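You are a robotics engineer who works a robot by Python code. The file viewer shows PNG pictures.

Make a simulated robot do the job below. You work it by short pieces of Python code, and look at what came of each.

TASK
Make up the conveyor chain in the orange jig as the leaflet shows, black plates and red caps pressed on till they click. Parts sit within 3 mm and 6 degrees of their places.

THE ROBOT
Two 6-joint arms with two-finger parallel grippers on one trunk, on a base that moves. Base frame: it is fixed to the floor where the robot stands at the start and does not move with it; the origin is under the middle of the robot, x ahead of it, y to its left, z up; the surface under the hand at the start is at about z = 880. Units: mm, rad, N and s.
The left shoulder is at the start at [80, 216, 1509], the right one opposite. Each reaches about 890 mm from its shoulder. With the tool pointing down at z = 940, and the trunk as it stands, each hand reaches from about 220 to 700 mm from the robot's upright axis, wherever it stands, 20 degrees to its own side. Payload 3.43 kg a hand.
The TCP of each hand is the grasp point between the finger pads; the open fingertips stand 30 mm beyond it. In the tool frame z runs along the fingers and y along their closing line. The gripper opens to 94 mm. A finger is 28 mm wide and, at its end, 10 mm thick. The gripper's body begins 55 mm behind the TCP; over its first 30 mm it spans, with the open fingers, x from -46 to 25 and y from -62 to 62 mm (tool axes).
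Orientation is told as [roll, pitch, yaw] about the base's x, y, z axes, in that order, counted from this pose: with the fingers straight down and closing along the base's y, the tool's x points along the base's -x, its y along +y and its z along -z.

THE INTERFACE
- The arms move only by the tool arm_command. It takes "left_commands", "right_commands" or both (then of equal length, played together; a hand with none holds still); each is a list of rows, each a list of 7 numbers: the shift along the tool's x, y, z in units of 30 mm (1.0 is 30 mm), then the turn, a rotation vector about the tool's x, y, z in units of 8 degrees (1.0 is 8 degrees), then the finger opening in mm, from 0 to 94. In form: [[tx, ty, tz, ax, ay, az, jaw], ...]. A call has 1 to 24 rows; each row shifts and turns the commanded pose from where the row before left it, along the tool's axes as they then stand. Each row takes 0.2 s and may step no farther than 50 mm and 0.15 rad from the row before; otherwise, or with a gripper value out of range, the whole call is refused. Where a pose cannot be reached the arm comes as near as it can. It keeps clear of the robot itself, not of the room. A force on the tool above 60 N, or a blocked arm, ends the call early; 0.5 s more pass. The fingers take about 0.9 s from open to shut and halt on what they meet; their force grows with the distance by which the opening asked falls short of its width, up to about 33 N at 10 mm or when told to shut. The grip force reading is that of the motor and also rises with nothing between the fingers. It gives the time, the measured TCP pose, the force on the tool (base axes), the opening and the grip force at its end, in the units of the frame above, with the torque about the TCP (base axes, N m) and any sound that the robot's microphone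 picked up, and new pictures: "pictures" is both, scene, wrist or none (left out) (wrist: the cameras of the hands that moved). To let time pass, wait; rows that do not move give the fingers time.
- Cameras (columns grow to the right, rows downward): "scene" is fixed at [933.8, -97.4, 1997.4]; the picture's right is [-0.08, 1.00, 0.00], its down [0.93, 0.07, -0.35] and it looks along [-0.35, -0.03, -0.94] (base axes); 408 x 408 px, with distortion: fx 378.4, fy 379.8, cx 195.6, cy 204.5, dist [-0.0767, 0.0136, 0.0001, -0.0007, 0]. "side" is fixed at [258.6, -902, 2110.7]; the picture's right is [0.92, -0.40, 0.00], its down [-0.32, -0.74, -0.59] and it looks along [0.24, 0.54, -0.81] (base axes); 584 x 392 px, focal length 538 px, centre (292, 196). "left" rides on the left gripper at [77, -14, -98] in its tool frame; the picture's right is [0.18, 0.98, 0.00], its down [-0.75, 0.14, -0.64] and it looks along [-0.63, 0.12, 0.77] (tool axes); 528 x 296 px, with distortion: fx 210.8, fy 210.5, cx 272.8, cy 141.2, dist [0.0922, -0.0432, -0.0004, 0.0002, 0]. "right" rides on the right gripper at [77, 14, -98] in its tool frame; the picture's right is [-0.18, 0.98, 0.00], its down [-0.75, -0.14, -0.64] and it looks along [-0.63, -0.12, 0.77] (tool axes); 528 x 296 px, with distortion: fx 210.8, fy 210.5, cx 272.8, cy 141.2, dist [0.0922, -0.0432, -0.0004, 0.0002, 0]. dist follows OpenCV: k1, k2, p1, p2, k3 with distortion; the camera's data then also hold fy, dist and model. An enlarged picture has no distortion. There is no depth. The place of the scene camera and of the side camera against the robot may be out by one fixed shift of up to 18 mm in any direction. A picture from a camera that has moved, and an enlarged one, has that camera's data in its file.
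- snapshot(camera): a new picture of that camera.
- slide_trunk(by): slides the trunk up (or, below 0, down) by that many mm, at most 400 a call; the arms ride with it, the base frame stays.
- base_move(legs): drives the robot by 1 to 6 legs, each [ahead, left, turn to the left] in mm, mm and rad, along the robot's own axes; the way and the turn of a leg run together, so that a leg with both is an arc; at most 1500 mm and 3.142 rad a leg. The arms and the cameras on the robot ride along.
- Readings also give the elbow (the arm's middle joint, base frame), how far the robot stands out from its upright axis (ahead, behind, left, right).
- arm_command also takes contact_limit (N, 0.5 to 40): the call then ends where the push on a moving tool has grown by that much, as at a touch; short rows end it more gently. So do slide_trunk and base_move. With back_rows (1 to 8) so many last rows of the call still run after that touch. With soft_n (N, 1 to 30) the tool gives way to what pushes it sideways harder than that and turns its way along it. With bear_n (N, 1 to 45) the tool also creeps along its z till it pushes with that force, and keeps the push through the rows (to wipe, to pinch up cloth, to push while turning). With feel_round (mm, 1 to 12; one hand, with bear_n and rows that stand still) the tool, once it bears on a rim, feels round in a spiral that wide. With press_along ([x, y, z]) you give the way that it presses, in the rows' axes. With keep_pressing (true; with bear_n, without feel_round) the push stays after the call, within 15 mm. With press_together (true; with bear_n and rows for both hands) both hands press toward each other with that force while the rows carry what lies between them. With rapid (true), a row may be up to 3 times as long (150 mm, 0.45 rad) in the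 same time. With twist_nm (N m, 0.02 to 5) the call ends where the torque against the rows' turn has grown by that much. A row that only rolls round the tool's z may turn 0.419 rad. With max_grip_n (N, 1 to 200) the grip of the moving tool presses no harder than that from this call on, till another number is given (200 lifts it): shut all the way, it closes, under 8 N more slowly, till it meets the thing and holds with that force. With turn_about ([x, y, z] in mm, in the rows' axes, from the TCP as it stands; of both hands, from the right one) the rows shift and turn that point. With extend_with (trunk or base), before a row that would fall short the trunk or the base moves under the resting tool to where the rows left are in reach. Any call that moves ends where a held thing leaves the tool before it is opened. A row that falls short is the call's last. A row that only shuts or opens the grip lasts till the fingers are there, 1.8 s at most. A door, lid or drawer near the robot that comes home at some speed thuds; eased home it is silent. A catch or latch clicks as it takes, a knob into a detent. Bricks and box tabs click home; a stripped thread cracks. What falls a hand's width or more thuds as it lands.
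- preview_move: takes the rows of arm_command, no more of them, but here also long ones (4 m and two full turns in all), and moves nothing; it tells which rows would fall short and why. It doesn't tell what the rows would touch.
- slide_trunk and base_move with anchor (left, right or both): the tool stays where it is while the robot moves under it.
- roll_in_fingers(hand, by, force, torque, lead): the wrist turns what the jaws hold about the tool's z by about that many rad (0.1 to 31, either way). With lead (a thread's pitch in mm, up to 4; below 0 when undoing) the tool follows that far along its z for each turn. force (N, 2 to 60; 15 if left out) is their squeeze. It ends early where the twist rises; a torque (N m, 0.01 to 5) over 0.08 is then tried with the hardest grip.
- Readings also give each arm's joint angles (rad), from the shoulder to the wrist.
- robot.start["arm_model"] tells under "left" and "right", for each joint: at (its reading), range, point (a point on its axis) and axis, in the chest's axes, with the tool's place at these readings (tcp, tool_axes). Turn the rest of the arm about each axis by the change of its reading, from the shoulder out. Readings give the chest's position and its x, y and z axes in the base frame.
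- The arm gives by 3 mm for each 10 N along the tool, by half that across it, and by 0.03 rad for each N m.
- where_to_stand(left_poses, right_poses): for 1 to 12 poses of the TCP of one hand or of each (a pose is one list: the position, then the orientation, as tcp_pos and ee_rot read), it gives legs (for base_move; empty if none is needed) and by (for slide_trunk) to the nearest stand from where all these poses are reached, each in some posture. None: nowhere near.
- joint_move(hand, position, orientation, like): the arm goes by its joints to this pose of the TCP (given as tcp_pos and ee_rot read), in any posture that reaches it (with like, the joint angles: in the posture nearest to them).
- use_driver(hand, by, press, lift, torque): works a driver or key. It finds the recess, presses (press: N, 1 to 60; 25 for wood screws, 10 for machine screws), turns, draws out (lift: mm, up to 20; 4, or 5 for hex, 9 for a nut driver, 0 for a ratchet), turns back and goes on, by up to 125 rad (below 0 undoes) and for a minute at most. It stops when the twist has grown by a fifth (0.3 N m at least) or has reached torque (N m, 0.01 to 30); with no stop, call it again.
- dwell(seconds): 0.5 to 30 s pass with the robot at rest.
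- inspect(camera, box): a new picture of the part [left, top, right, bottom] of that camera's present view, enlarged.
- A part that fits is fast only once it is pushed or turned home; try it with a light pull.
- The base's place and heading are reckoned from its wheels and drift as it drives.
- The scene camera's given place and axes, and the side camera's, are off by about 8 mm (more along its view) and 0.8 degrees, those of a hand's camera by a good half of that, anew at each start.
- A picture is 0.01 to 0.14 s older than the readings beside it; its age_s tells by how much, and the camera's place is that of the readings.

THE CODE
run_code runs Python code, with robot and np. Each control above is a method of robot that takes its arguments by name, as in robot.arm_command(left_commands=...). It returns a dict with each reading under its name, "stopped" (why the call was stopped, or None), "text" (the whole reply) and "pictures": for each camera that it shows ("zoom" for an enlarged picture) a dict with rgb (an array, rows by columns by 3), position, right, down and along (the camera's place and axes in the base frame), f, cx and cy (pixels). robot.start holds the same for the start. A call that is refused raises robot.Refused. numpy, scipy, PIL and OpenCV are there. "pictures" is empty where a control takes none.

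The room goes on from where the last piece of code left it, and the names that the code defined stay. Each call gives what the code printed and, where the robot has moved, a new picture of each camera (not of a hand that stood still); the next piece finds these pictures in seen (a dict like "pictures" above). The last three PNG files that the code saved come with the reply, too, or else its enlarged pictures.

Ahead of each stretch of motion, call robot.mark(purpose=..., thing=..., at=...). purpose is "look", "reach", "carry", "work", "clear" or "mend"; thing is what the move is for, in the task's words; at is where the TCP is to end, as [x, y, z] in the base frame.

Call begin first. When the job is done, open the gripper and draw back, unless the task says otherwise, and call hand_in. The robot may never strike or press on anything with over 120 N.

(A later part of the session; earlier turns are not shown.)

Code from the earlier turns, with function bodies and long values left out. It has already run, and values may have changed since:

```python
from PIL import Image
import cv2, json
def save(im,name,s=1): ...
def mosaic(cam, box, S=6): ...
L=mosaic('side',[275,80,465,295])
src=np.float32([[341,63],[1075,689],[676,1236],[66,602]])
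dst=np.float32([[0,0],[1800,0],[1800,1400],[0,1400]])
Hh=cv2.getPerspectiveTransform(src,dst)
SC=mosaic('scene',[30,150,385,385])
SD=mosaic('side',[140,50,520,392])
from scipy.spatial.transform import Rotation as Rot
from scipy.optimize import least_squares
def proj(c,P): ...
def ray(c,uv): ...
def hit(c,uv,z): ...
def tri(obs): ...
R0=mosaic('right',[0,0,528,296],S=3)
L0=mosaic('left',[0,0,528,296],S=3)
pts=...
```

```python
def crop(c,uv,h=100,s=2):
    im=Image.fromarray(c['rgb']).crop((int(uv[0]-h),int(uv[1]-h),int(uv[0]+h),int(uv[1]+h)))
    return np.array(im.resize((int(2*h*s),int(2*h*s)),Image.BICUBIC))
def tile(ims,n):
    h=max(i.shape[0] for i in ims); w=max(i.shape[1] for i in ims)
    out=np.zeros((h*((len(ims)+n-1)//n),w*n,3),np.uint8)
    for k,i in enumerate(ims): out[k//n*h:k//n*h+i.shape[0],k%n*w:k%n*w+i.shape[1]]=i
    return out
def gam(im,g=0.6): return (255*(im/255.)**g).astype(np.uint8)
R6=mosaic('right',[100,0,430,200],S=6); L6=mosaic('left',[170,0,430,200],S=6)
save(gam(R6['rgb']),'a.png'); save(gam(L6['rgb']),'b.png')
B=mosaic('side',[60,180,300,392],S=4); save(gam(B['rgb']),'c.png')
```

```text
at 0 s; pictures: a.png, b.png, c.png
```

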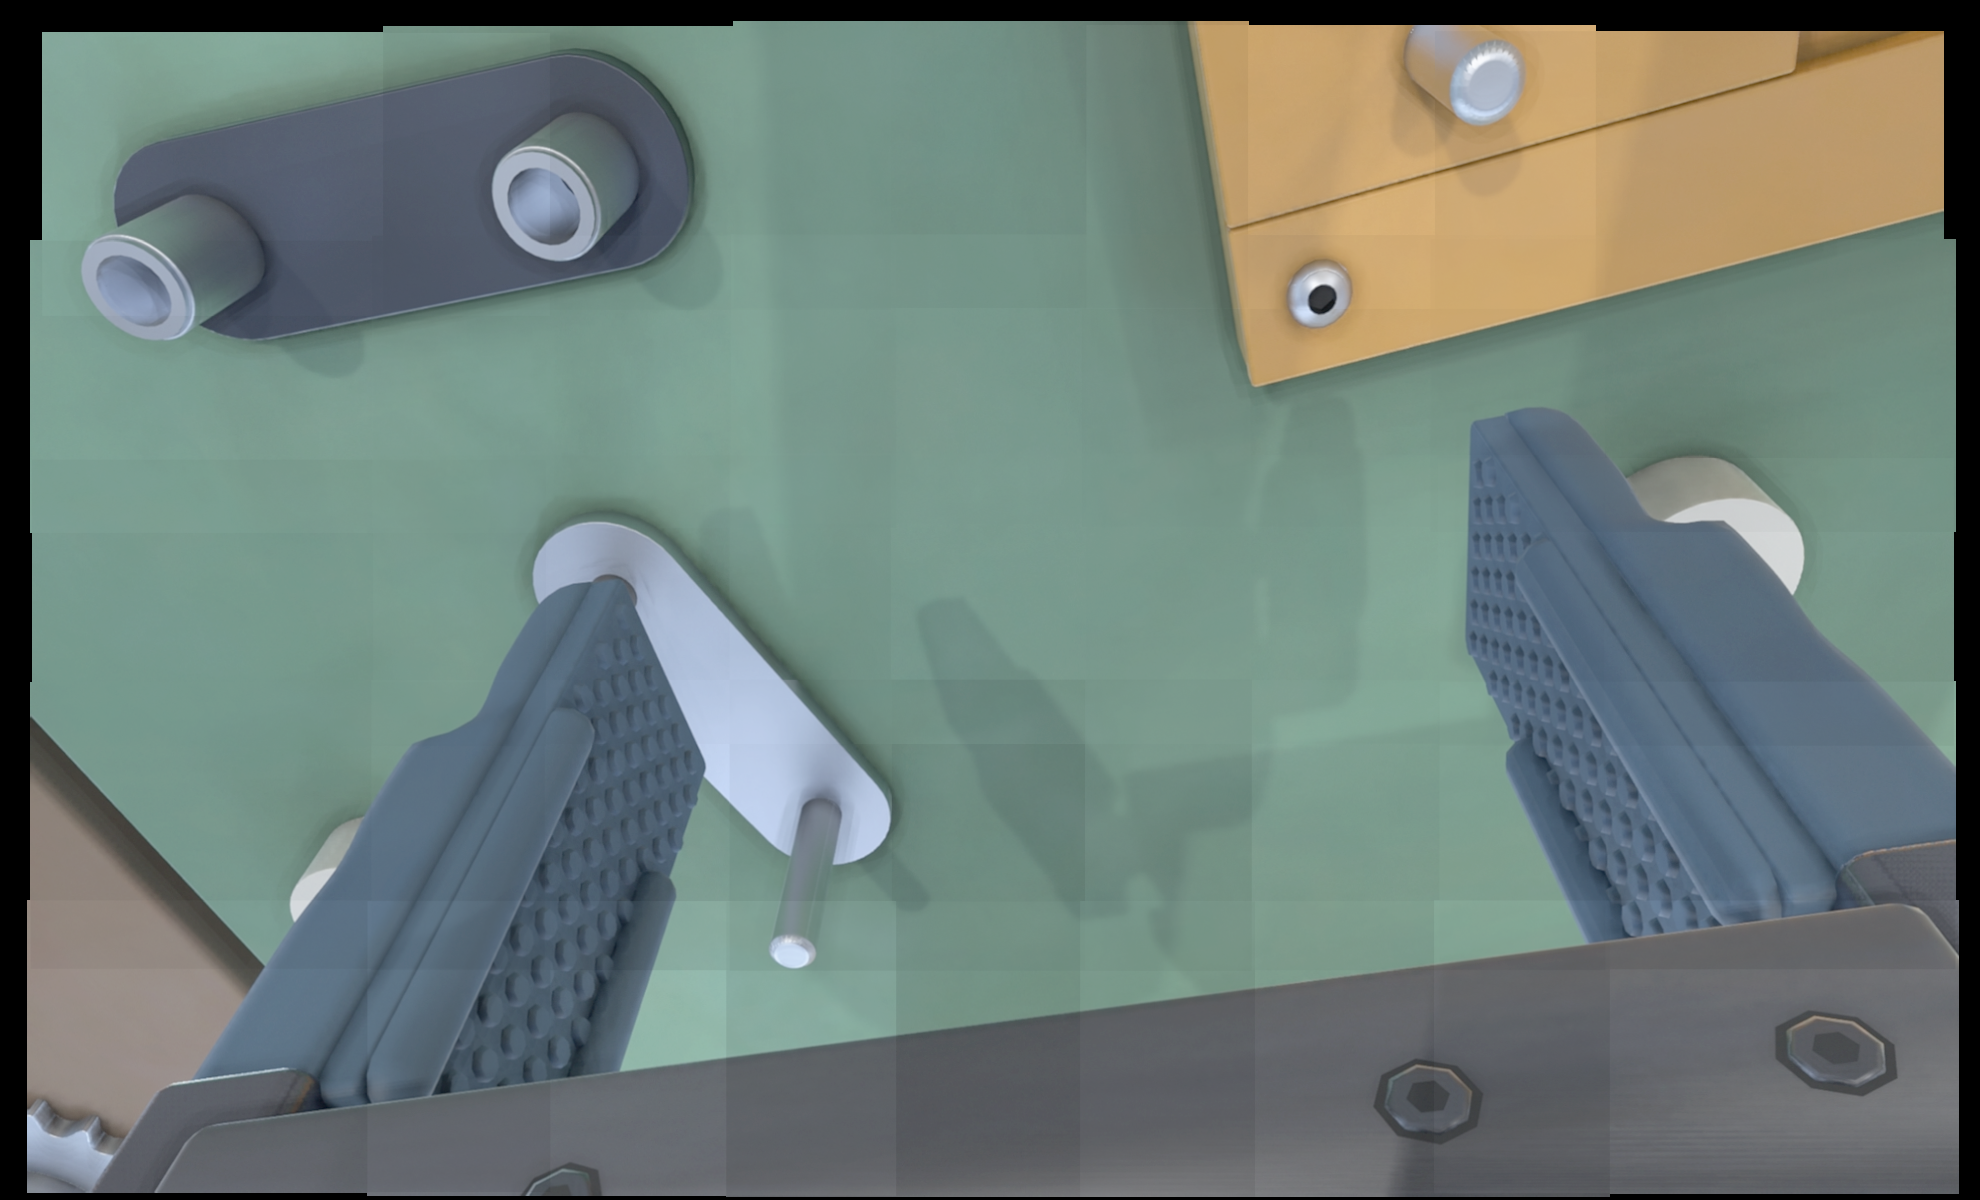

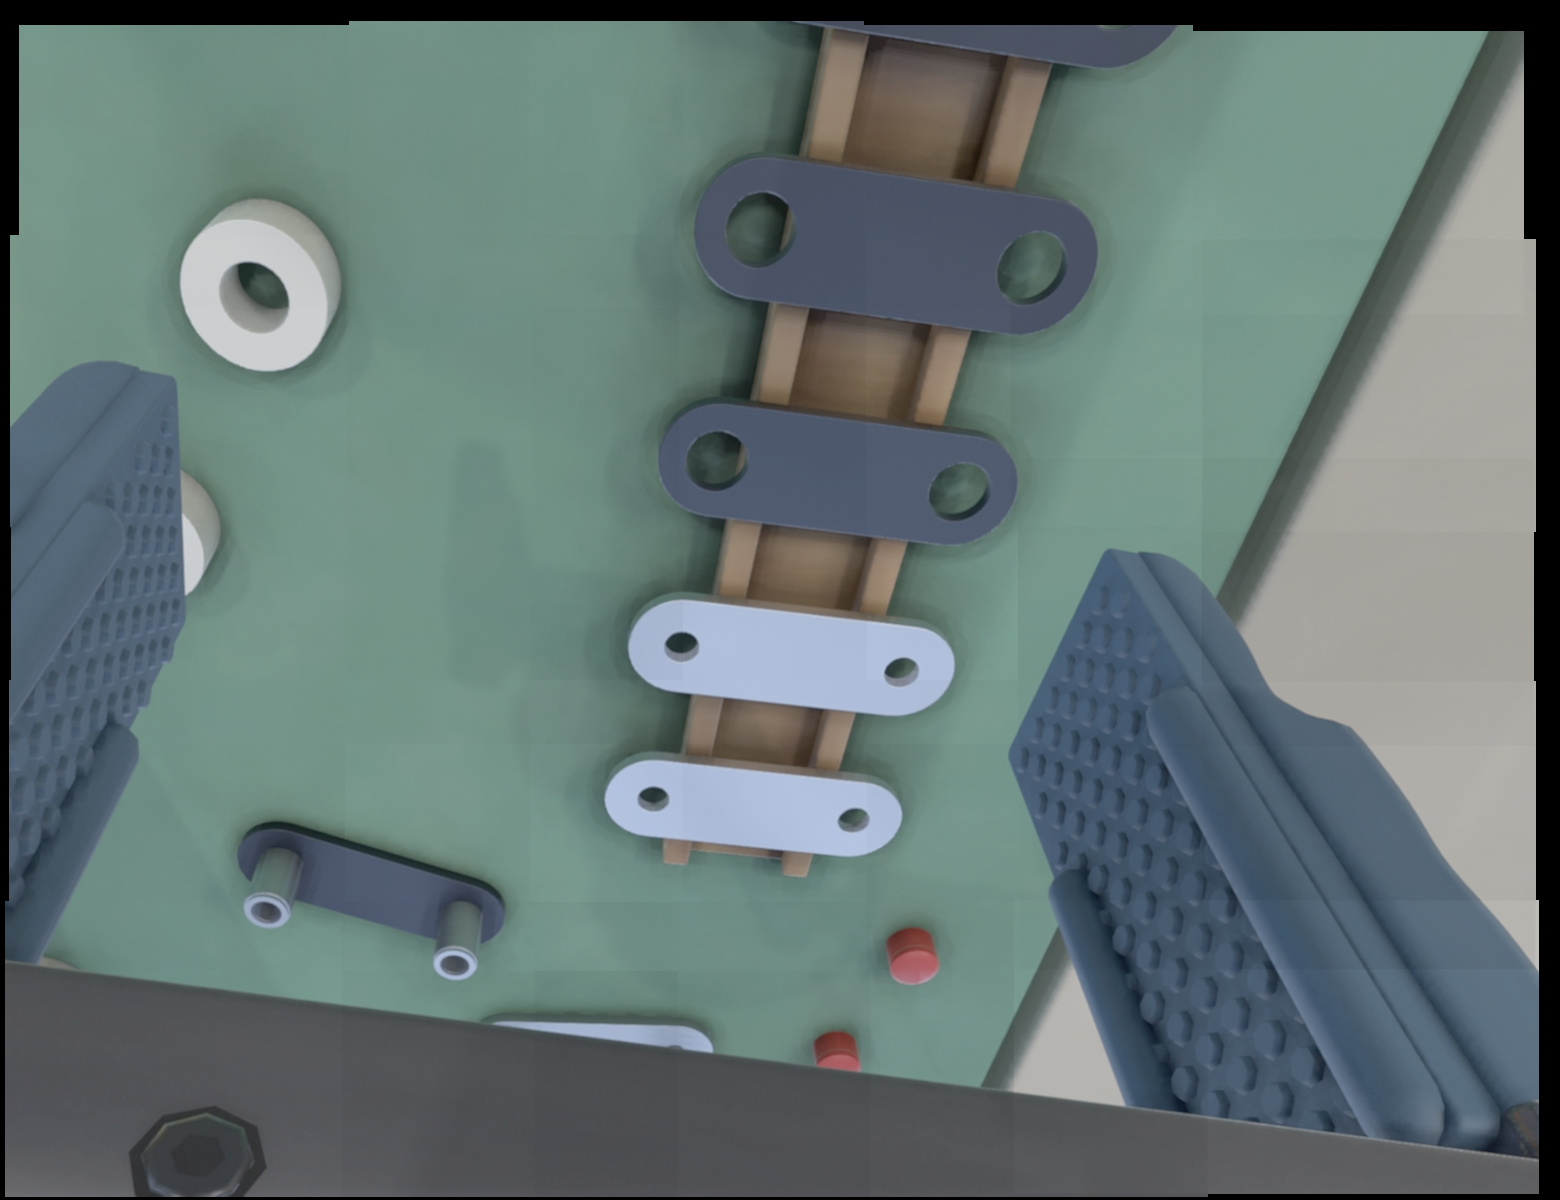

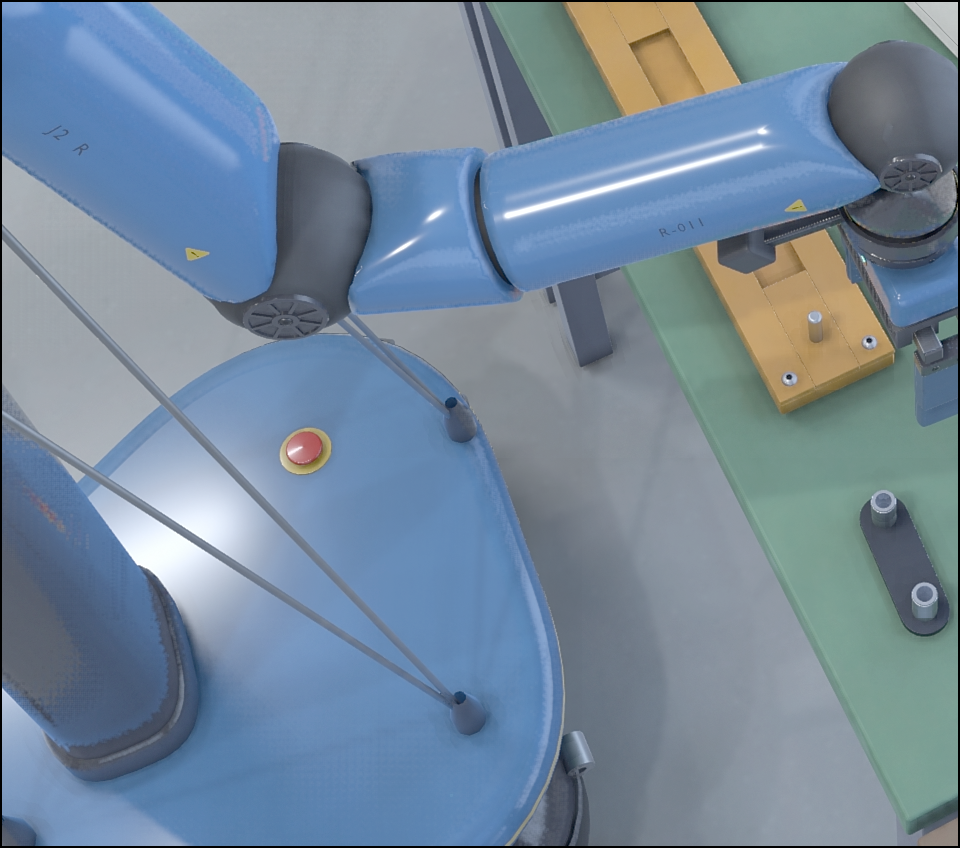

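```python
R_DOWN=np.diag([-1.,1,-1])
def Rtool(rpy): return Rot.from_euler('xyz',rpy).as_matrix()@R_DOWN
def camR(c): return np.stack([c['right'],c['down'],c['along']],1)
st=robot.start
for h in ('left','right'):
    Rt=Rtool(st[h+'_ee_rot']); c=st['pictures'][h]
    print(h,Rt.T@(c['position']-np.array(st[h+'_tcp_pos'])),'\n',np.round(Rt.T@camR(c),4).tolist())
    print(repr(st[h+'_tcp_pos']),repr(st[h+'_ee_rot']),c['position'].tolist(),(R6 if h=='right' else L6)['position'].tolist())
T=[]
for nm,c,uvs in (('SC',SC,[(385,185),(560,195),(1270,375),(1490,390)]),('SD',SD,[(650,985),(500,200)])):
    for uv in uvs:
        s=0.8 if nm=='SC' else 0.7
        print(nm,np.array(uv)/s-80)
        T.append(gam(crop(c,np.array(uv)/s,80,3)))
save(tile(T,3),'a.png')
```

```text
left [ 75.79 -14.47 -97.44] 
 [[0.1858, -0.7552, -0.6286], [0.9826, 0.1425, 0.1191], [-0.0004, -0.6398, 0.7685]]
[608.3, 168.9, 1113.3] [-0.001, -0.002, -0.001] [532.3, 154.6, 1210.6] [532.3, 154.6, 1210.6]
right [ 76.99  14.28 -99.3 ] 
 [[-0.1843, -0.7533, -0.6314], [0.9829, -0.1416, -0.1179], [-0.0005, -0.6423, 0.7664]]
[495.6, -327.9, 999.0] [0.0, 0.0, 0.001] [418.6, -313.7, 1098.3] [418.6, -313.7, 1098.3]
SC [401.25 151.25]
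SC [620.   163.75]
SC [1507.5   388.75]
SC [1782.5  407.5]
SD [ 848.57 1327.14]
SD [634.29 205.71]
at 0 s; pictures: a.png
```

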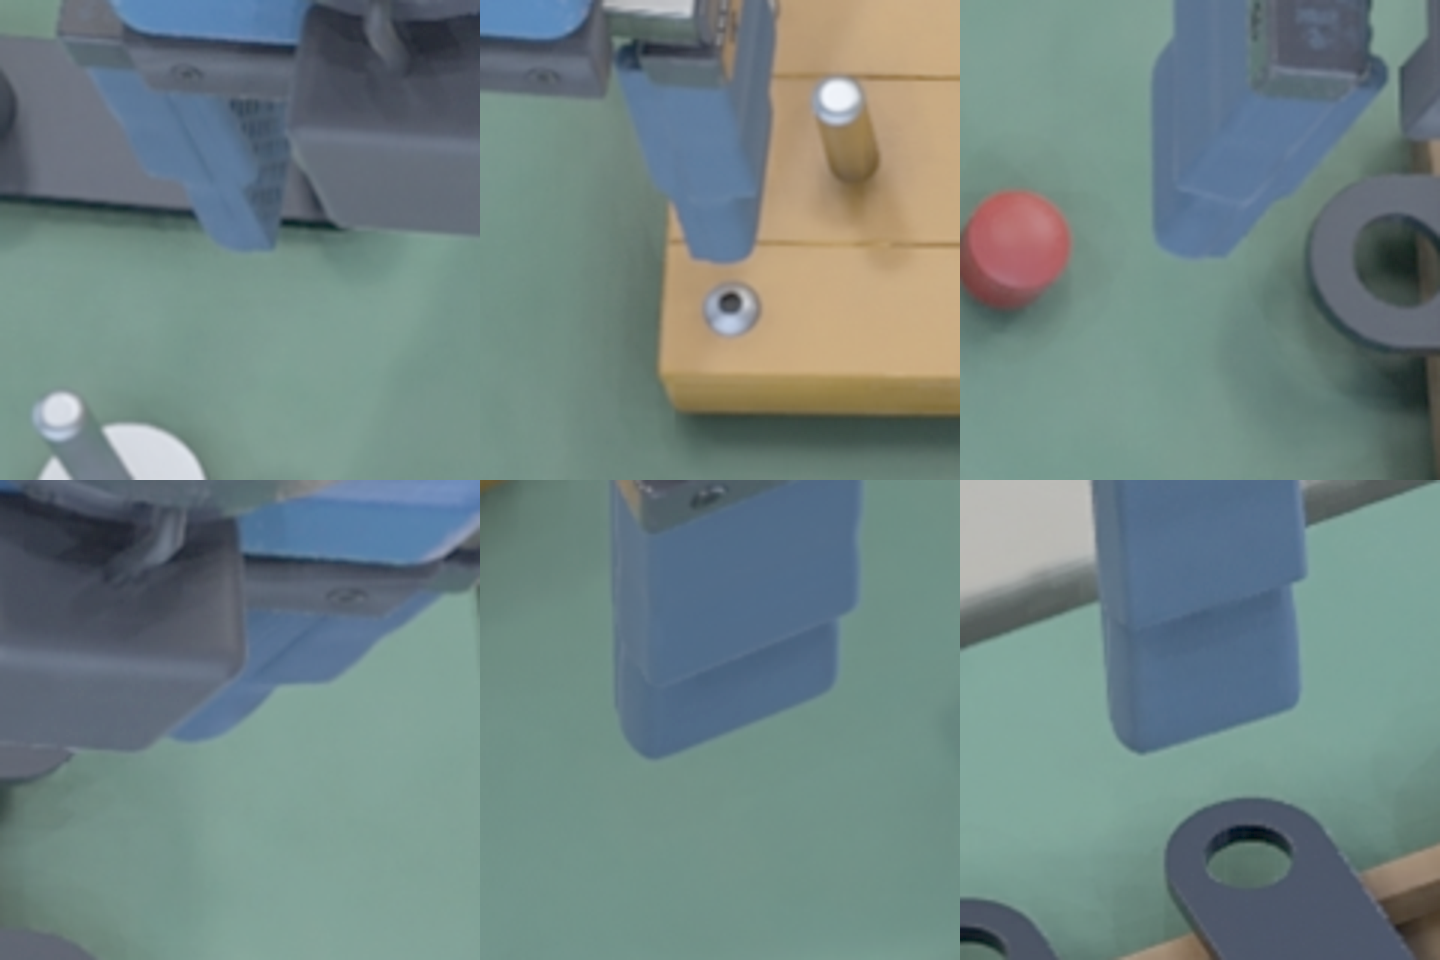

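```python
# nominal camera in tool frame
def nomcam(h):
    s=1 if h=='left' else -1
    Rc=np.array([[0.185*s,-0.7542,-0.630],[0.9827,0.142*s,0.1185*s],[0,-0.641,0.7675]])
    u,_,vt=np.linalg.svd(Rc); return np.array([76.6,-14.3*s,-98.2]),u@vt
def mk(c,pos,Rm):
    d=dict(c); d['position']=pos; d['right'],d['down'],d['along']=Rm[:,0],Rm[:,1],Rm[:,2]; return d
def adj(c,dl):
    Rm=camR(c); return mk(c,c['position']+Rm@dl[:3],Rm@Rot.from_rotvec(dl[3:]/1000).as_matrix())
def toolcam(c,h):
    p,Rm=nomcam(h); return mk(c,p,Rm)
def tool_of(c,h):
    p,Rm=nomcam(h); Rt=camR(c)@Rm.T; return c['position']-Rt@p,Rt
V={'SC':(SC,'scene'),'SD':(SD,'side'),'R6':(R6,'right'),'L6':(L6,'left'),'R0':(R0,'right'),'L0':(L0,'left')}
pts.update({'bushA2':(None,(591,1073)),'bushC1':((1154,837),None),'bushC2':((1267,871),None),'b3a':((1338,556),(548,288)),'b3b':((1444,558),(511,231)),
'g1a':((1346,650),(614,261)),'g1b':((1454,652),(576,208)),'b1a':((1323,379),(411,335)),'b1b':(None,(376,279)),
'rolB':((654,316),None),'rolD':((1092,623),None),'rolF':((995,985),None),'screwRn':(None,(493,943)),
'jcRf':((544,231),(602,917)),'jcLf':((1141,238),(354,481)),'jcLn':((1135,124),(246,521)),'jcRn':(None,(484,968)),
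'tabNL':(None,(64,318)),'tabFR':((24,1072),(1519,931)),'tabFL':((1655,1093),(789,62)),'tabNR':((172,66),(618,1409))})
obs=[]
for k,(a,b) in pts.items():
    sg=4 if k[:3] in('tab','lea') else 1.5
    if a is not None: obs.append(('SC',k,np.array(a)/0.8,sg))
    if b is not None: obs.append(('SD',k,np.array(b)/0.7,sg))
for k,uv in {'bushA1':(133.5,291.5),'bushA2':(543.5,205.5),'jigpinR':(1487,86),'screwRf':(1322,299),'pinA2':(792,954),'jcRf':(1254,385)}.items(): obs.append(('R6',k,np.array(uv),2))
for k,uv in {'rolC':(254,297),'b2a':(760,229),'b2b':(1032,268),'b3a':(716,461),'b3b':(959,492),'g1a':(681,647),'g1b':(901,672),'g2a':(653,799),'g2b':(853,820),'bushC1':(266,912),'bushC2':(455,965),'capC':(914,965)}.items(): obs.append(('L6',k,np.array(uv),2))
obs.append(('L0','leafBL',np.array((360,13)),4))
# tool-frame observations: (view, function of params)
fobs=[('R6',(1,1),(1472,422)),('R6',(-1,1),(1467,652)),('R6',(1,-1),(617,581)),('R6',(-1,-1),(705,768)),
      ('L6',(1,-1),(176,378)),('L6',(-1,-1),(185,620)),('L6',(1,1),(1110,549)),('L6',(-1,1),(1009,755))]
sobs=[('R0',0,-1,(418,620)),('R0',1,-1,(577,601)),('R0',1,1,(1014,549)),('R0',0,1,(1218,524)),('L0',0,-1,(350,550)),('L0',1,-1,(608,579)),('L0',1,1,(1149,641)),('L0',0,1,(1343,663))]
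groups={'jigpin':['jigpinR','jigpinL'],'screw':['screwRf','screwLf','screwLn','screwRn'],'pin':['pinA1','pinA2','pinB1','pinB2'],'bush':['bushA1','bushA2','bushB1','bushB2','bushC1','bushC2'],
'rol':['rol'+c for c in 'ABCDEF'],'cap':['cap'+c for c in 'ABCD'],'pl':['b1a','b1b','b2a','b2b','b3a','b3b','g1a','g1b','g2a','g2b'],'jc':['jcRf','jcLf','jcLn','jcRn'],'tab':['tabNL','tabFR','tabFL','tabNR'],'leafB':['leafBL','leafBR'],'leafT':['leafTL','leafTR']}
names=list(pts); gz={'jigpin':920,'screw':897,'pin':925,'bush':905,'rol':897,'cap':890,'pl':892,'jc':895,'tab':877,'leafB':880,'leafT':1140}
gof={n:g for g,l in groups.items() for n in l}; gl=list(groups)
P0={}
for v,k,uv,s in obs:
    if k not in P0: P0[k]=hit(V[v][0],uv,gz[gof[k]])
kinds=['scene','side','left','right']
def unpack(x):
    D={k:x[6*i:6*i+6] for i,k in enumerate(kinds)}; o=24
    Z=dict(zip(gl,x[o:o+len(gl)])); o+=len(gl)
    P={n:np.array([x[o+2*i],x[o+2*i+1],Z[gof[n]]]) for i,n in enumerate(names)}; o+=2*len(names)
    return D,Z,P,x[o:]
def res(x):
    D,Z,P,e=unpack(x); r=[]
    C={v:adj(c,D[k]) for v,(c,k) in V.items()}
    for v,k,uv,s in obs: r+=list((proj(C[v],P[k])[0]-uv)/s)
    for v,(sx,sy),uv in fobs:
        c,h=V[v]; r+=list((proj(adj(toolcam(c,h),D[h]),[sx*e[0],sy*e[1],e[2]])[0]-uv)/5)
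    for v,i,sy,uv in sobs:
        c,h=V[v]; r+=list((proj(adj(toolcam(c,h),D[h]),[e[3],sy*e[4+i],e[6]])[0]-uv)/2)
    r+=[(e[0]-13.5)/1,(e[1]-47)/0.5,(e[2]-30)/0.5,(e[3]-25)/3,(e[6]+60)/10]
    # outer tip corners in the fixed cameras
    for v,h,pt,uv in (('SD','right',(0,-56,29),(848.6+(745-480)/3,1327.1+(725-480)/3)),('SD','left',(0,-56,29),(634.3+(1220-960)/3,205.7+(730-480)/3)),
                      ('SC','right',(-13.5,-47,30),(401.2+274/3,151.2+248/3)),('SC','right',(-13.5,47,30),(620+(690-480)/3,163.7+260/3)),('SC','left',(-13.5,-47,30),(1507.5+(1228-960)/3,388.7+256/3)),('SC','left',(-13.5,47,30),(1782.5+168/3,407.5+(738-480)/3))):
        p,Rt=tool_of(V['R6' if h=='right' else 'L6'][0],h)
        r+=list((proj(C[v],p+Rt@np.array(pt))[0]-uv)/3)
    for k in kinds:
        r+=list(D[k][:3]/(10 if k in('scene','side') else 3))+list(D[k][3:]/(12 if k in('scene','side') else 7))
    return np.array(r)
x0=np.r_[np.zeros(24),[gz[g] for g in gl],np.concatenate([P0[n][:2] for n in names]),13.5,47,30,25,40,22,-60]
sol=least_squares(res,x0,loss='soft_l1')
D,Z,P,e=unpack(sol.x)
print(D,e); print({k:round(v,1) for k,v in Z.items()})
for n in names: print(n,P[n])
rr=res(sol.x); print(np.sqrt(np.mean(rr**2)));print(np.round(rr[2*len(obs):],1))
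for (v,k,uv,s),q in zip(obs,rr[:2*len(obs)].reshape(-1,2)):
    if np.abs(q).max()>1.2: print(v,k,q)
for a,b in (('jigpinR','jigpinL'),('pinA1','pinA2'),('pinB1','pinB2'),('bushA1','bushA2'),('bushB1','bushB2'),('bushC1','bushC2'),('b2a','b2b'),('g1a','g1b')): d=P[b]-P[a]; print(a,np.linalg.norm(d),np.degrees(np.arctan2(d[1],d[0])))
```

```text
{'scene': array([ -1.28, -11.38,  33.08,  -0.62,  -2.94,  -3.94]), 'side': array([ 1.09,  3.82,  5.21, -2.39, -0.74,  1.05]), 'left': array([-1.22,  4.59, 11.53, -8.77, -5.66, -4.75]), 'right': array([-0.84,  4.74, -0.63, -2.34, -4.61,  4.83])} [ 13.79  48.06  29.96  24.11  39.76  21.8  -64.05]
{'jigpin': np.float64(925.0), 'screw': np.float64(901.3), 'pin': np.float64(929.0), 'bush': np.float64(909.3), 'rol': np.float64(899.2), 'cap': np.float64(891.8), 'pl': np.float64(897.8), 'jc': np.float64(899.0), 'tab': np.float64(878.7), 'leafB': np.float64(886.1), 'leafT': np.float64(1144.5)}
jigpinR [ 459.7  -266.76  925.02]
jigpinL [438.63  48.56 925.02]
screwRf [ 488.77 -284.07  901.28]
screwLf [465.31  69.93 901.28]
screwLn [409.31  66.33 901.28]
pinA1 [ 523.57 -416.58  928.97]
pinA2 [ 582.08 -394.02  928.97]
pinB1 [917.64 181.03 928.97]
pinB2 [907.69 243.67 928.97]
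bushA1 [ 452.21 -454.48  909.31]
bushB1 [423.91 182.19 909.31]
bushB2 [399.99 240.82 909.31]
rolA [ 584.04 -496.53  899.22]
rolC [650.67  87.11 899.22]
rolE [ 948.98 -392.25  899.22]
capA [ 647.55 -498.02  891.78]
capB [559.97 134.3  891.78]
capC [838.8  314.72 891.78]
capD [896.83 304.78 891.78]
leafTL [ 768.03    2.43 1144.48]
leafTR [ 866.52 -403.72 1144.48]
leafBL [621.08 -32.84 886.11]
leafBR [ 720.86 -439.97  886.11]
g2a [778.92 208.7  897.85]
g2b [775.18 271.63 897.85]
b2a [614.74 198.87 897.85]
b2b [611.16 262.1  897.85]
bushA2 [ 452.88 -391.25  909.31]
bushC1 [839.01  93.47 909.31]
bushC2 [851.81 155.87 909.31]
b3a [669.52 201.98 897.85]
b3b [665.76 265.17 897.85]
g1a [724.42 205.4  897.85]
g1b [720.46 268.43 897.85]
b1a [559.94 195.87 897.85]
b1b [555.91 259.24 897.85]
rolB [ 552.73 -219.15  899.22]
rolD [721.15  57.4  899.22]
rolF [922.89   9.09 899.22]
screwRn [ 433.16 -288.02  901.28]
jcRf [ 500.79 -295.06  899.03]
jcLf [476.19  82.57 899.03]
jcLn [397.11  78.04 899.03]
jcRn [ 422.54 -300.12  899.03]
tabNL [335.51 332.99 878.75]
tabFR [1010.58 -519.53  878.75]
tabFL [949.56 373.24 878.75]
tabNR [ 395.58 -562.2   878.75]
0.5785098942583019
[-0.3  0.5 -0.4 -1.2  0.3 -0.1 -0.2  0.3 -0.1 -0.2 -0.   0.5 -0.3 -0.1 -0.1  0.3 -0.2  0.1  0.1  0.   0.1 -0.1  0.1  0.2  0.2 -0.4  0.  -0.   0.   0.1 -0.
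  0.3  0.3  2.1 -0.1 -0.3 -0.4 -0.5 -0.6 -0.5 -0.5  0.1  0.6 -0.7 -0.1  0.   0.  -3.1 -0.5 -0.1 -1.1  3.3 -0.1 -0.2 -0.3  0.1  0.4  0.5 -0.2 -0.1  0.1 -0.4
  1.5  3.8 -1.3 -0.8 -0.7 -0.3  1.6 -0.2 -0.3 -0.7  0.7]
SC rolC [1.2 0.1]
SD b3a [-0.31 -2.38]
SD jcRf [ 0.26 -3.01]
jigpinR 316.0244255820794 93.82256186528981
pinA1 62.70893030820118 21.086299907355958
pinB1 63.427771489290684 99.01969601269398
bushA1 63.239271063816076 89.39833929363343
bushB1 63.31876879437233 112.19865322986593
bushC1 63.70229821467507 78.40130656429105
b2a 63.324223492842854 93.24303330268955
g1a 63.147429912388965 93.59059562869886
at 0 s; pictures: none, as the robot has not moved
```

```python
cSC=adj(SC,D['scene']); cSD=adj(SD,D['side']); cB=adj(B,D['side'])
for z in (250,300,350,400,450): print(z,hit(cB,(451,402),z),hit(cB,(459,697),z),hit(cB,(305,447),z))
print('leg',hit(cB,(582,365),0),hit(cB,(612,352),0),hit(cB,(550,300),0))
AM=robot.start['arm_model']
def fk(h,q,chest=np.array([0,0,1507.4]),head=0.,full=False):
    m=AM[h]; Rm=np.eye(3); t=np.zeros(3); pts_=[]
    for i in range(7):
        p=np.array(m['point'][i]); pts_.append(Rm@p+t)
        if i==2: continue
        a=np.array(m['axis'][i]); a=a/np.linalg.norm(a)
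        Ri=Rot.from_rotvec(a*(q[i]-m['at'][i])).as_matrix()
        t=t+Rm@(p-Ri@p); Rm=Rm@Ri
    Rz=Rot.from_euler('z',head).as_matrix()
    pos=Rz@(Rm@np.array(m['tcp'])+t)+chest; Rt=Rz@Rm@np.array(m['tool_axes']).T
    if full: return pos,Rt,[Rz@p+chest for p in pts_]
    return pos,Rt
IDX=[0,1,3,4,5,6]
def ik(h,pos,Rt,q0=None,chest=np.array([0,0,1507.4]),head=0.):
    m=AM[h]; q0=np.array(m['at'] if q0 is None else q0,float); rg=np.array(m['range'])[IDX]
    def f(x):
        q=np.zeros(7); q[IDX]=x; p,Rr=fk(h,q,chest,head)
        return np.r_[p-pos,300*Rot.from_matrix(Rr@Rt.T).as_rotvec()]
    s=least_squares(f,np.clip(q0[IDX],rg[:,0]+.011,rg[:,1]-.011),bounds=(rg[:,0]+.01,rg[:,1]-.01),xtol=1e-6,ftol=1e-6)
    q=np.zeros(7); q[IDX]=s.x; return q,np.linalg.norm(s.fun)
for h in('left','right'): print(fk(h,st[h+'_joint angles'])[0],st[h+'_tcp_pos'])
for dz in (0,-100,-200,-300,-400):
    ok=[]
    for r_ in range(60,720,10):
        q,e_=ik('left',np.array([80+r_,216,911.]),R_DOWN,chest=np.array([0,0,1507.4+dz]))
        if e_<0.5: ok.append((r_,fk('left',q,np.array([0,0,1507.4+dz]),full=True)[2][3].round()))
    print(dz,ok[0] if ok else None,ok[-1] if ok else None)
S1=mosaic('scene',[120,0,330,175],S=4); S2=mosaic('side',[0,0,300,392],S=3); S3=mosaic('scene',[0,330,408,408],S=4)
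save(gam(S1['rgb']),'a.png'); save(gam(S2['rgb']),'b.png'); save(gam(S3['rgb']),'c.png')
```

```text
250 [221.65 150.86 250.  ] [ 146.93 -130.    250.  ] [ 82.29 160.68 250.  ]
300 [222.67 122.46 300.  ] [ 149.97 -150.83  300.  ] [ 87.07 132.01 300.  ]
350 [223.69  94.06 350.  ] [ 153.   -171.66  350.  ] [ 91.85 103.34 350.  ]
400 [224.72  65.65 400.  ] [ 156.04 -192.49  400.  ] [ 96.63  74.67 400.  ]
450 [225.74  37.25 450.  ] [ 159.08 -213.31  450.  ] [101.41  46.01 450.  ]
leg [360.81 278.65   0.  ] [396.12 280.68   0.  ] [353.77 370.93   0.  ]
[ 608.06  169.57 1111.57] [608.3, 168.9, 1113.3]
[ 493.31 -327.84  998.51] [495.6, -327.9, 999.0]
0 (60, array([-158.,  214., 1232.])) (560, array([ 372.,  216., 1291.]))
-100 (60, array([-178.,  214., 1150.])) (610, array([ 383.,  216., 1207.]))
-200 (530, array([ 305.,  216., 1021.])) (650, array([ 414.,  216., 1162.]))
-300 (620, array([ 394.,  216., 1024.])) (670, array([ 430.,  216., 1109.]))
-400 (660, array([ 434.,  216., 1023.])) (680, array([ 443.,  216., 1078.]))
at 0 s; pictures: a.png, b.png, c.png
```

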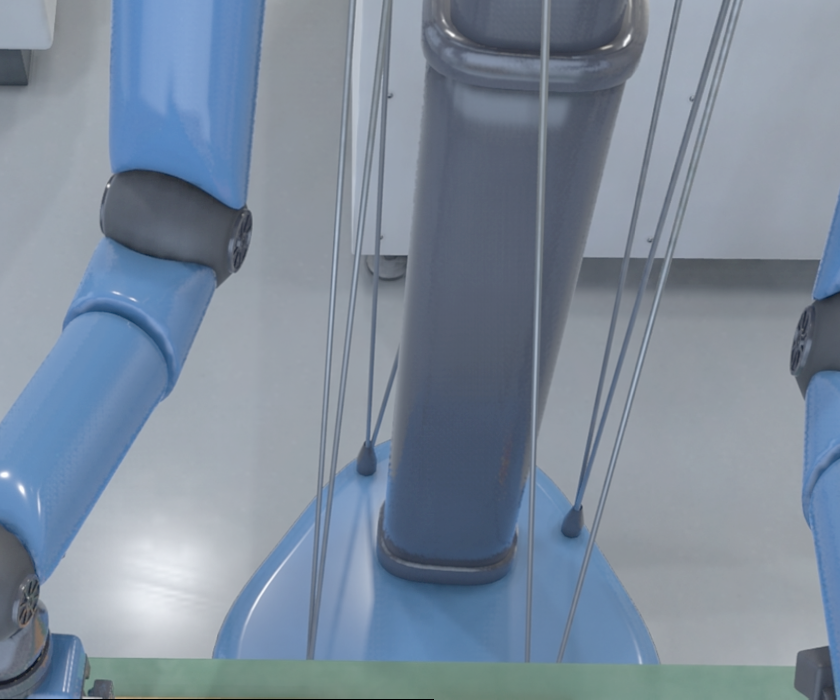

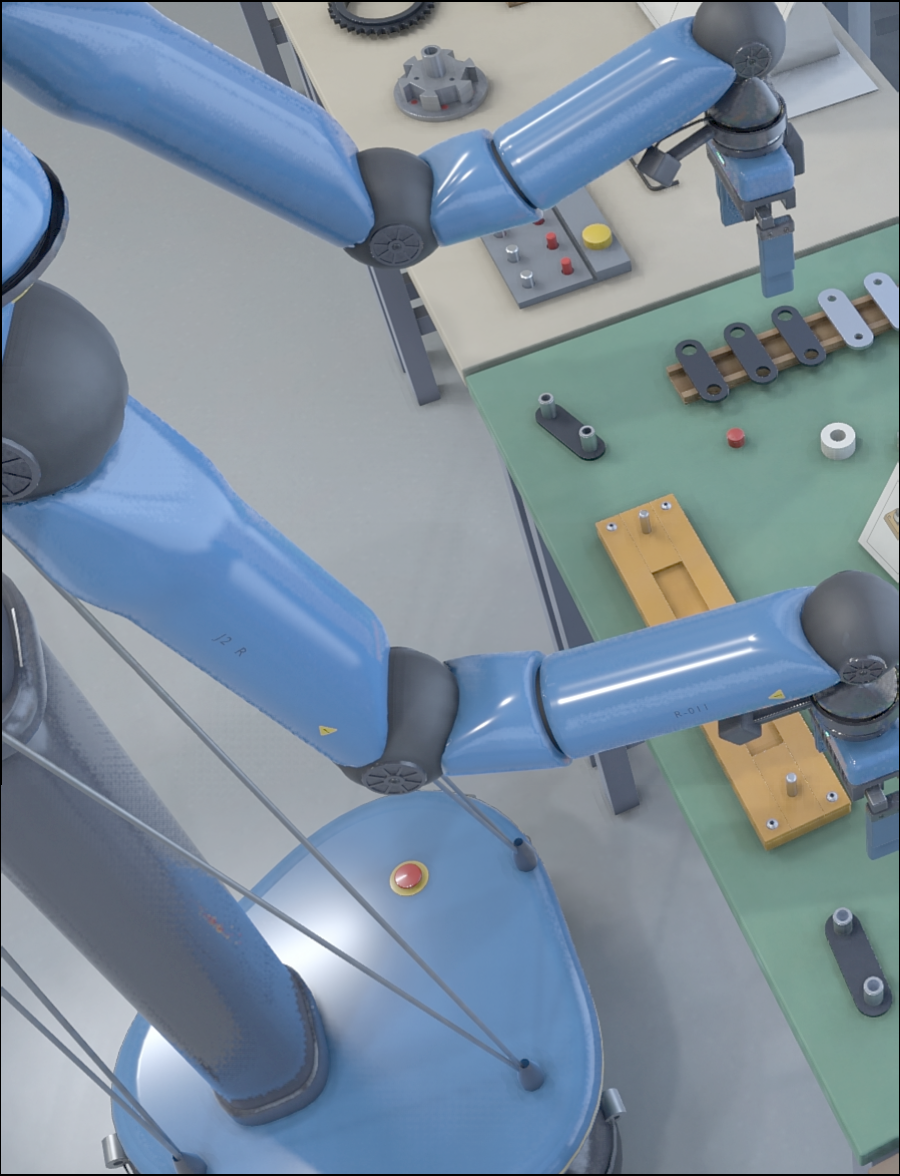

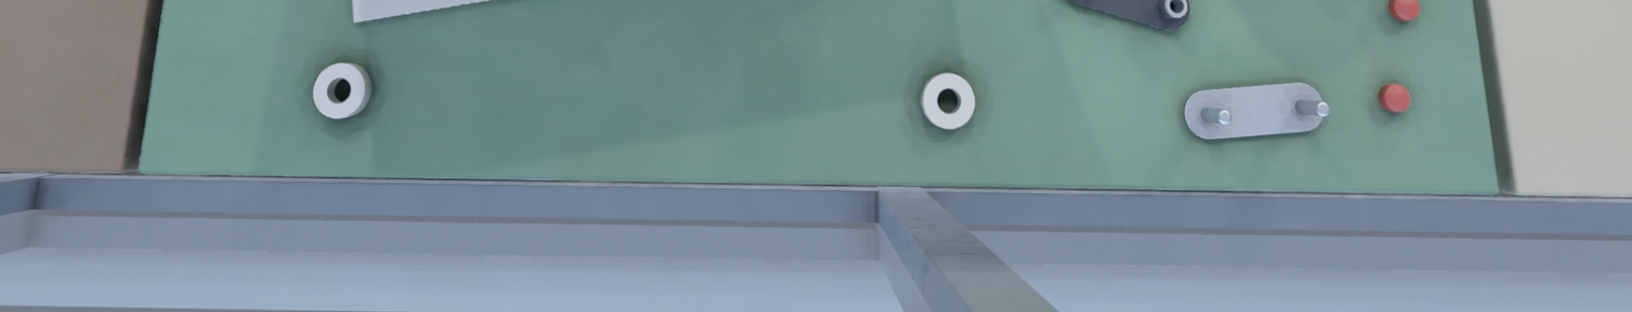

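```python
cS1=adj(S1,D['scene']); cS2=adj(S2,D['side']); cS3=adj(S3,D['scene'])
def plane(c,a,b):
    n=np.cross(ray(c,a),ray(c,b)); n/=np.linalg.norm(n); return n,n@c['position']
def line_at(p1,p2,z):
    return np.linalg.solve(np.array([p1[0],p2[0],[0,0,1]]),[p1[1],p2[1],z])
for sa in (((312,658),(350,0)),((316,658),(388,0))):
    for sb in (((525,1063),(0,735)),((525,1063),(5,540))):
        print('R',[line_at(plane(cS1,*sa),plane(cS2,*sb),z).round() for z in (275,860,1300)])
for sa in (((529,660),(545,0)),((561,660),(738,0))):
    for sb in (((447,405),(350,315)),((447,408),(340,320))):
        print('L',[line_at(plane(cS1,*sa),plane(cB,*sb),z).round() for z in (275,860,1300)])
print('base outline',[hit(cS2,uv,200)[:2].round() for uv in ((430,792),(490,810),(540,865),(580,960),(603,1080),(580,1160),(330,820),(240,905),(115,1100))])
print('casters',hit(cS2,(615,1105),120),hit(cS2,(622,1160),60),hit(cS2,(470,797),120))
print('column',tri([(cS1,(520,540)),(cS2,(300,980))]),hit(cS2,(325,1060),280),hit(cS2,(255,1120),280),hit(cS1,(450,582),280))
# mullion and sill
print('sill',[hit(cS3,uv,z).round() for z in (880,900) for uv in ((880,188),(918,188),(880,222),(140,176),(1500,196))])
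print('mullion',[line_at(plane(cS3,(880,188),(945,312)),plane(cSD,(1120/.7,0),(1052/.7,320/.7)),z).round() for z in (880,1100,1300)])
print('stand',[hit(cSC,np.array(uv)/.8,882).round() for uv in ((282,890),(1005,770),(427,847),(861,775))])
print('rack',[hit(cSC,np.array(uv)/.8,893).round() for uv in ((1364,796),(1381,796),(1434,796),(1452,796))])
Hs=mosaic('side',[200,0,300,105],S=6); Hr=mosaic('side',[230,180,330,295],S=6)
save(tile([gam(Hs['rgb']),gam(Hr['rgb'])],2),'a.png',1.3)
```

```text
R [array([ 161., -157.,  275.]), array([  14., -149.,  860.]), array([ -96., -142., 1300.])]
R [array([ 156., -157.,  275.]), array([  78., -147.,  860.]), array([  19., -139., 1300.])]
R [array([ 161., -157.,  275.]), array([   0., -129.,  860.]), array([-121., -108., 1300.])]
R [array([ 156., -157.,  275.]), array([  71., -130.,  860.]), array([   6., -111., 1300.])]
L [array([229., 111., 275.]), array([127.,  36., 860.]), array([  51.,  -21., 1300.])]
L [array([228., 111., 275.]), array([110.,  36., 860.]), array([  22.,  -21., 1300.])]
L [array([230., 109., 275.]), array([ 91., 117., 860.]), array([ -14.,  123., 1300.])]
L [array([229., 109., 275.]), array([ 66., 122., 860.]), array([ -57.,  132., 1300.])]
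base outline [array([133., 298.]), array([199., 239.]), array([237., 135.]), array([245., -11.]), array([ 224., -167.]), array([ 170., -246.]), array([  2., 310.]), array([-130.,  235.]), array([-313.,   42.])]
casters [ 226.34 -172.12  120.  ] [ 211.7  -219.03   60.  ] [177.01 318.06 120.  ]
column (array([-80.53,  69.58, 311.62]), [np.float64(28.115475922566436), np.float64(28.115475922566265)]) [-60.54 -47.04 280.  ] [-147.83  -84.01  280.  ] [-56.7    6.24 280.  ]
sill [array([980., -32., 880.]), array([978.,  -7., 880.]), array([1000.,  -31.,  880.]), array([1012., -519.,  880.]), array([952., 373., 880.]), array([979., -33., 900.]), array([977.,  -9., 900.]), array([999., -32., 900.]), array([1011., -511.,  900.]), array([951., 365., 900.])]
mullion [array([916., -74., 880.]), array([ 908.,  -84., 1100.]), array([ 902.,  -93., 1300.])]
stand [array([ 906., -394.,  882.]), array([807.,  12., 882.]), array([ 876., -316.,  882.]), array([816., -71., 882.])]
rack [array([806., 215., 893.]), array([805., 225., 893.]), array([802., 255., 893.]), array([802., 265., 893.])]
at 0 s; pictures: a.png
```

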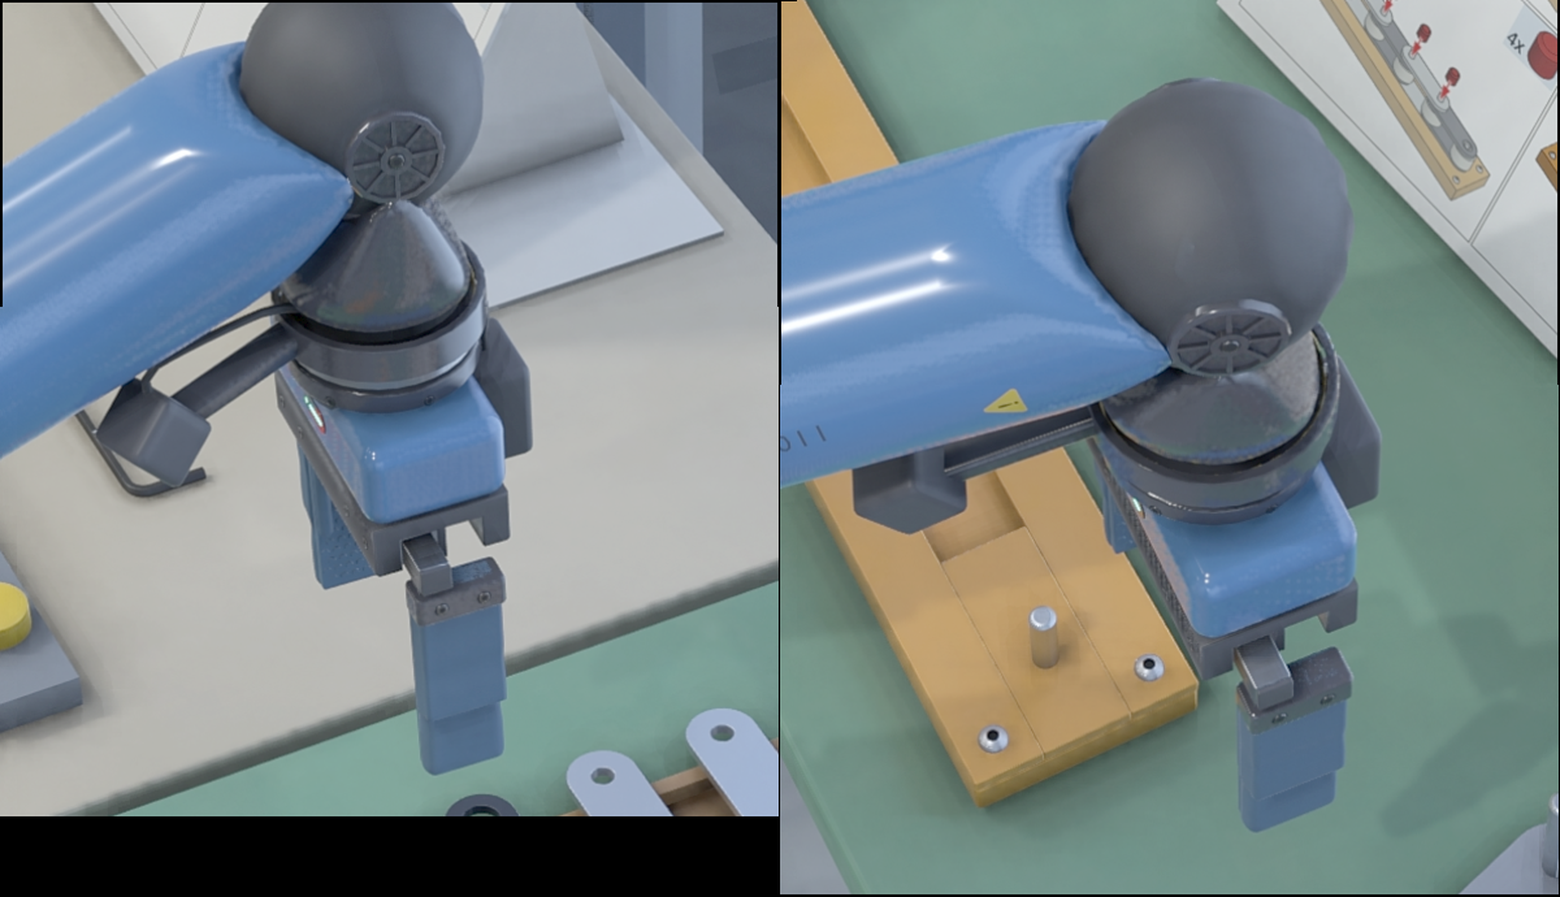

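```python
from scipy.ndimage import map_coordinates, gaussian_filter1d
def samp(c,Pts):
    sh=Pts.shape[:-1]; uv=proj(c,Pts.reshape(-1,3))-0.5
    return np.stack([map_coordinates(c['rgb'][...,k],[uv[:,1],uv[:,0]],order=1,output=np.float32,mode='constant',cval=0) for k in range(3)],-1).reshape(*sh,3)
def ortho(c,P,half=25,ppm=8,ang=0.,half2=None):
    # rows: +x (down), cols: +y (right), turned by ang
    h2=half if half2 is None else half2
    a=(np.arange(int(2*half*ppm))+.5)/ppm-half; b=(np.arange(int(2*h2*ppm))+.5)/ppm-h2
    ex=np.array([np.cos(ang),np.sin(ang),0]); ey=np.array([-np.sin(ang),np.cos(ang),0])
    G=np.asarray(P,float)+a[:,None,None]*ex+b[None,:,None]*ey
    return samp(c,G).clip(0,255).astype(np.uint8)
def grid(im,half,ppm,half2=None,step=5):
    im=im.copy(); h2=half if half2 is None else half2
    for v in range(-int(half//step)*step,int(half)+1,step):
        y=int((v+half)*ppm); cv2.line(im,(0,y),(8,y),(255,255,0),1); cv2.putText(im,str(v),(9,y+4),0,0.35,(255,255,0),1)
    for v in range(-int(h2//step)*step,int(h2)+1,step):
        x=int((v+h2)*ppm); cv2.line(im,(x,0),(x,8),(255,255,0),1); cv2.putText(im,str(v),(x-8,20),0,0.35,(255,255,0),1)
    return im
cR6=adj(R6,D['right']); cL6=adj(L6,D['left'])
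T=[grid(gam(ortho(c,P[n],22,10)),22,10) for c,n in ((cR6,'bushA2'),(cR6,'jigpinR'),(cR6,'pinA2'),(cL6,'rolC'),(cL6,'b2a'),(cL6,'g1a'),(cL6,'capC'),(cL6,'bushC2'))]
save(tile(T,4),'a.png')
JA=np.radians(3.82); JC=(P['jigpinR']+P['jigpinL'])/2
save(grid(gam(ortho(cSC,[JC[0],JC[1],899],45,5,JA,200)),45,5,200,10),'b.png')
pa=(P['pinA1']+P['pinA2'])/2; ba=(P['bushA1']+P['bushA2'])/2; pb=(P['pinB1']+P['pinB2'])/2
save(tile([grid(gam(ortho(cR6,[pa[0],pa[1],883.5],25,8,np.radians(21-90),55)),25,8,55),grid(gam(ortho(cR6,[ba[0],ba[1],883.5],25,8,np.radians(-.6),55)),25,8,55),grid(gam(ortho(cSC,[pb[0],pb[1],883.5],25,8,np.radians(9),55)),25,8,55),grid(gam(ortho(cL6,(P['b2a']+P['b2b'])/2,25,8,np.radians(3.3),55)),25,8,55)],2),'c.png')
```

```text
at 0 s; pictures: a.png, b.png, c.png
```

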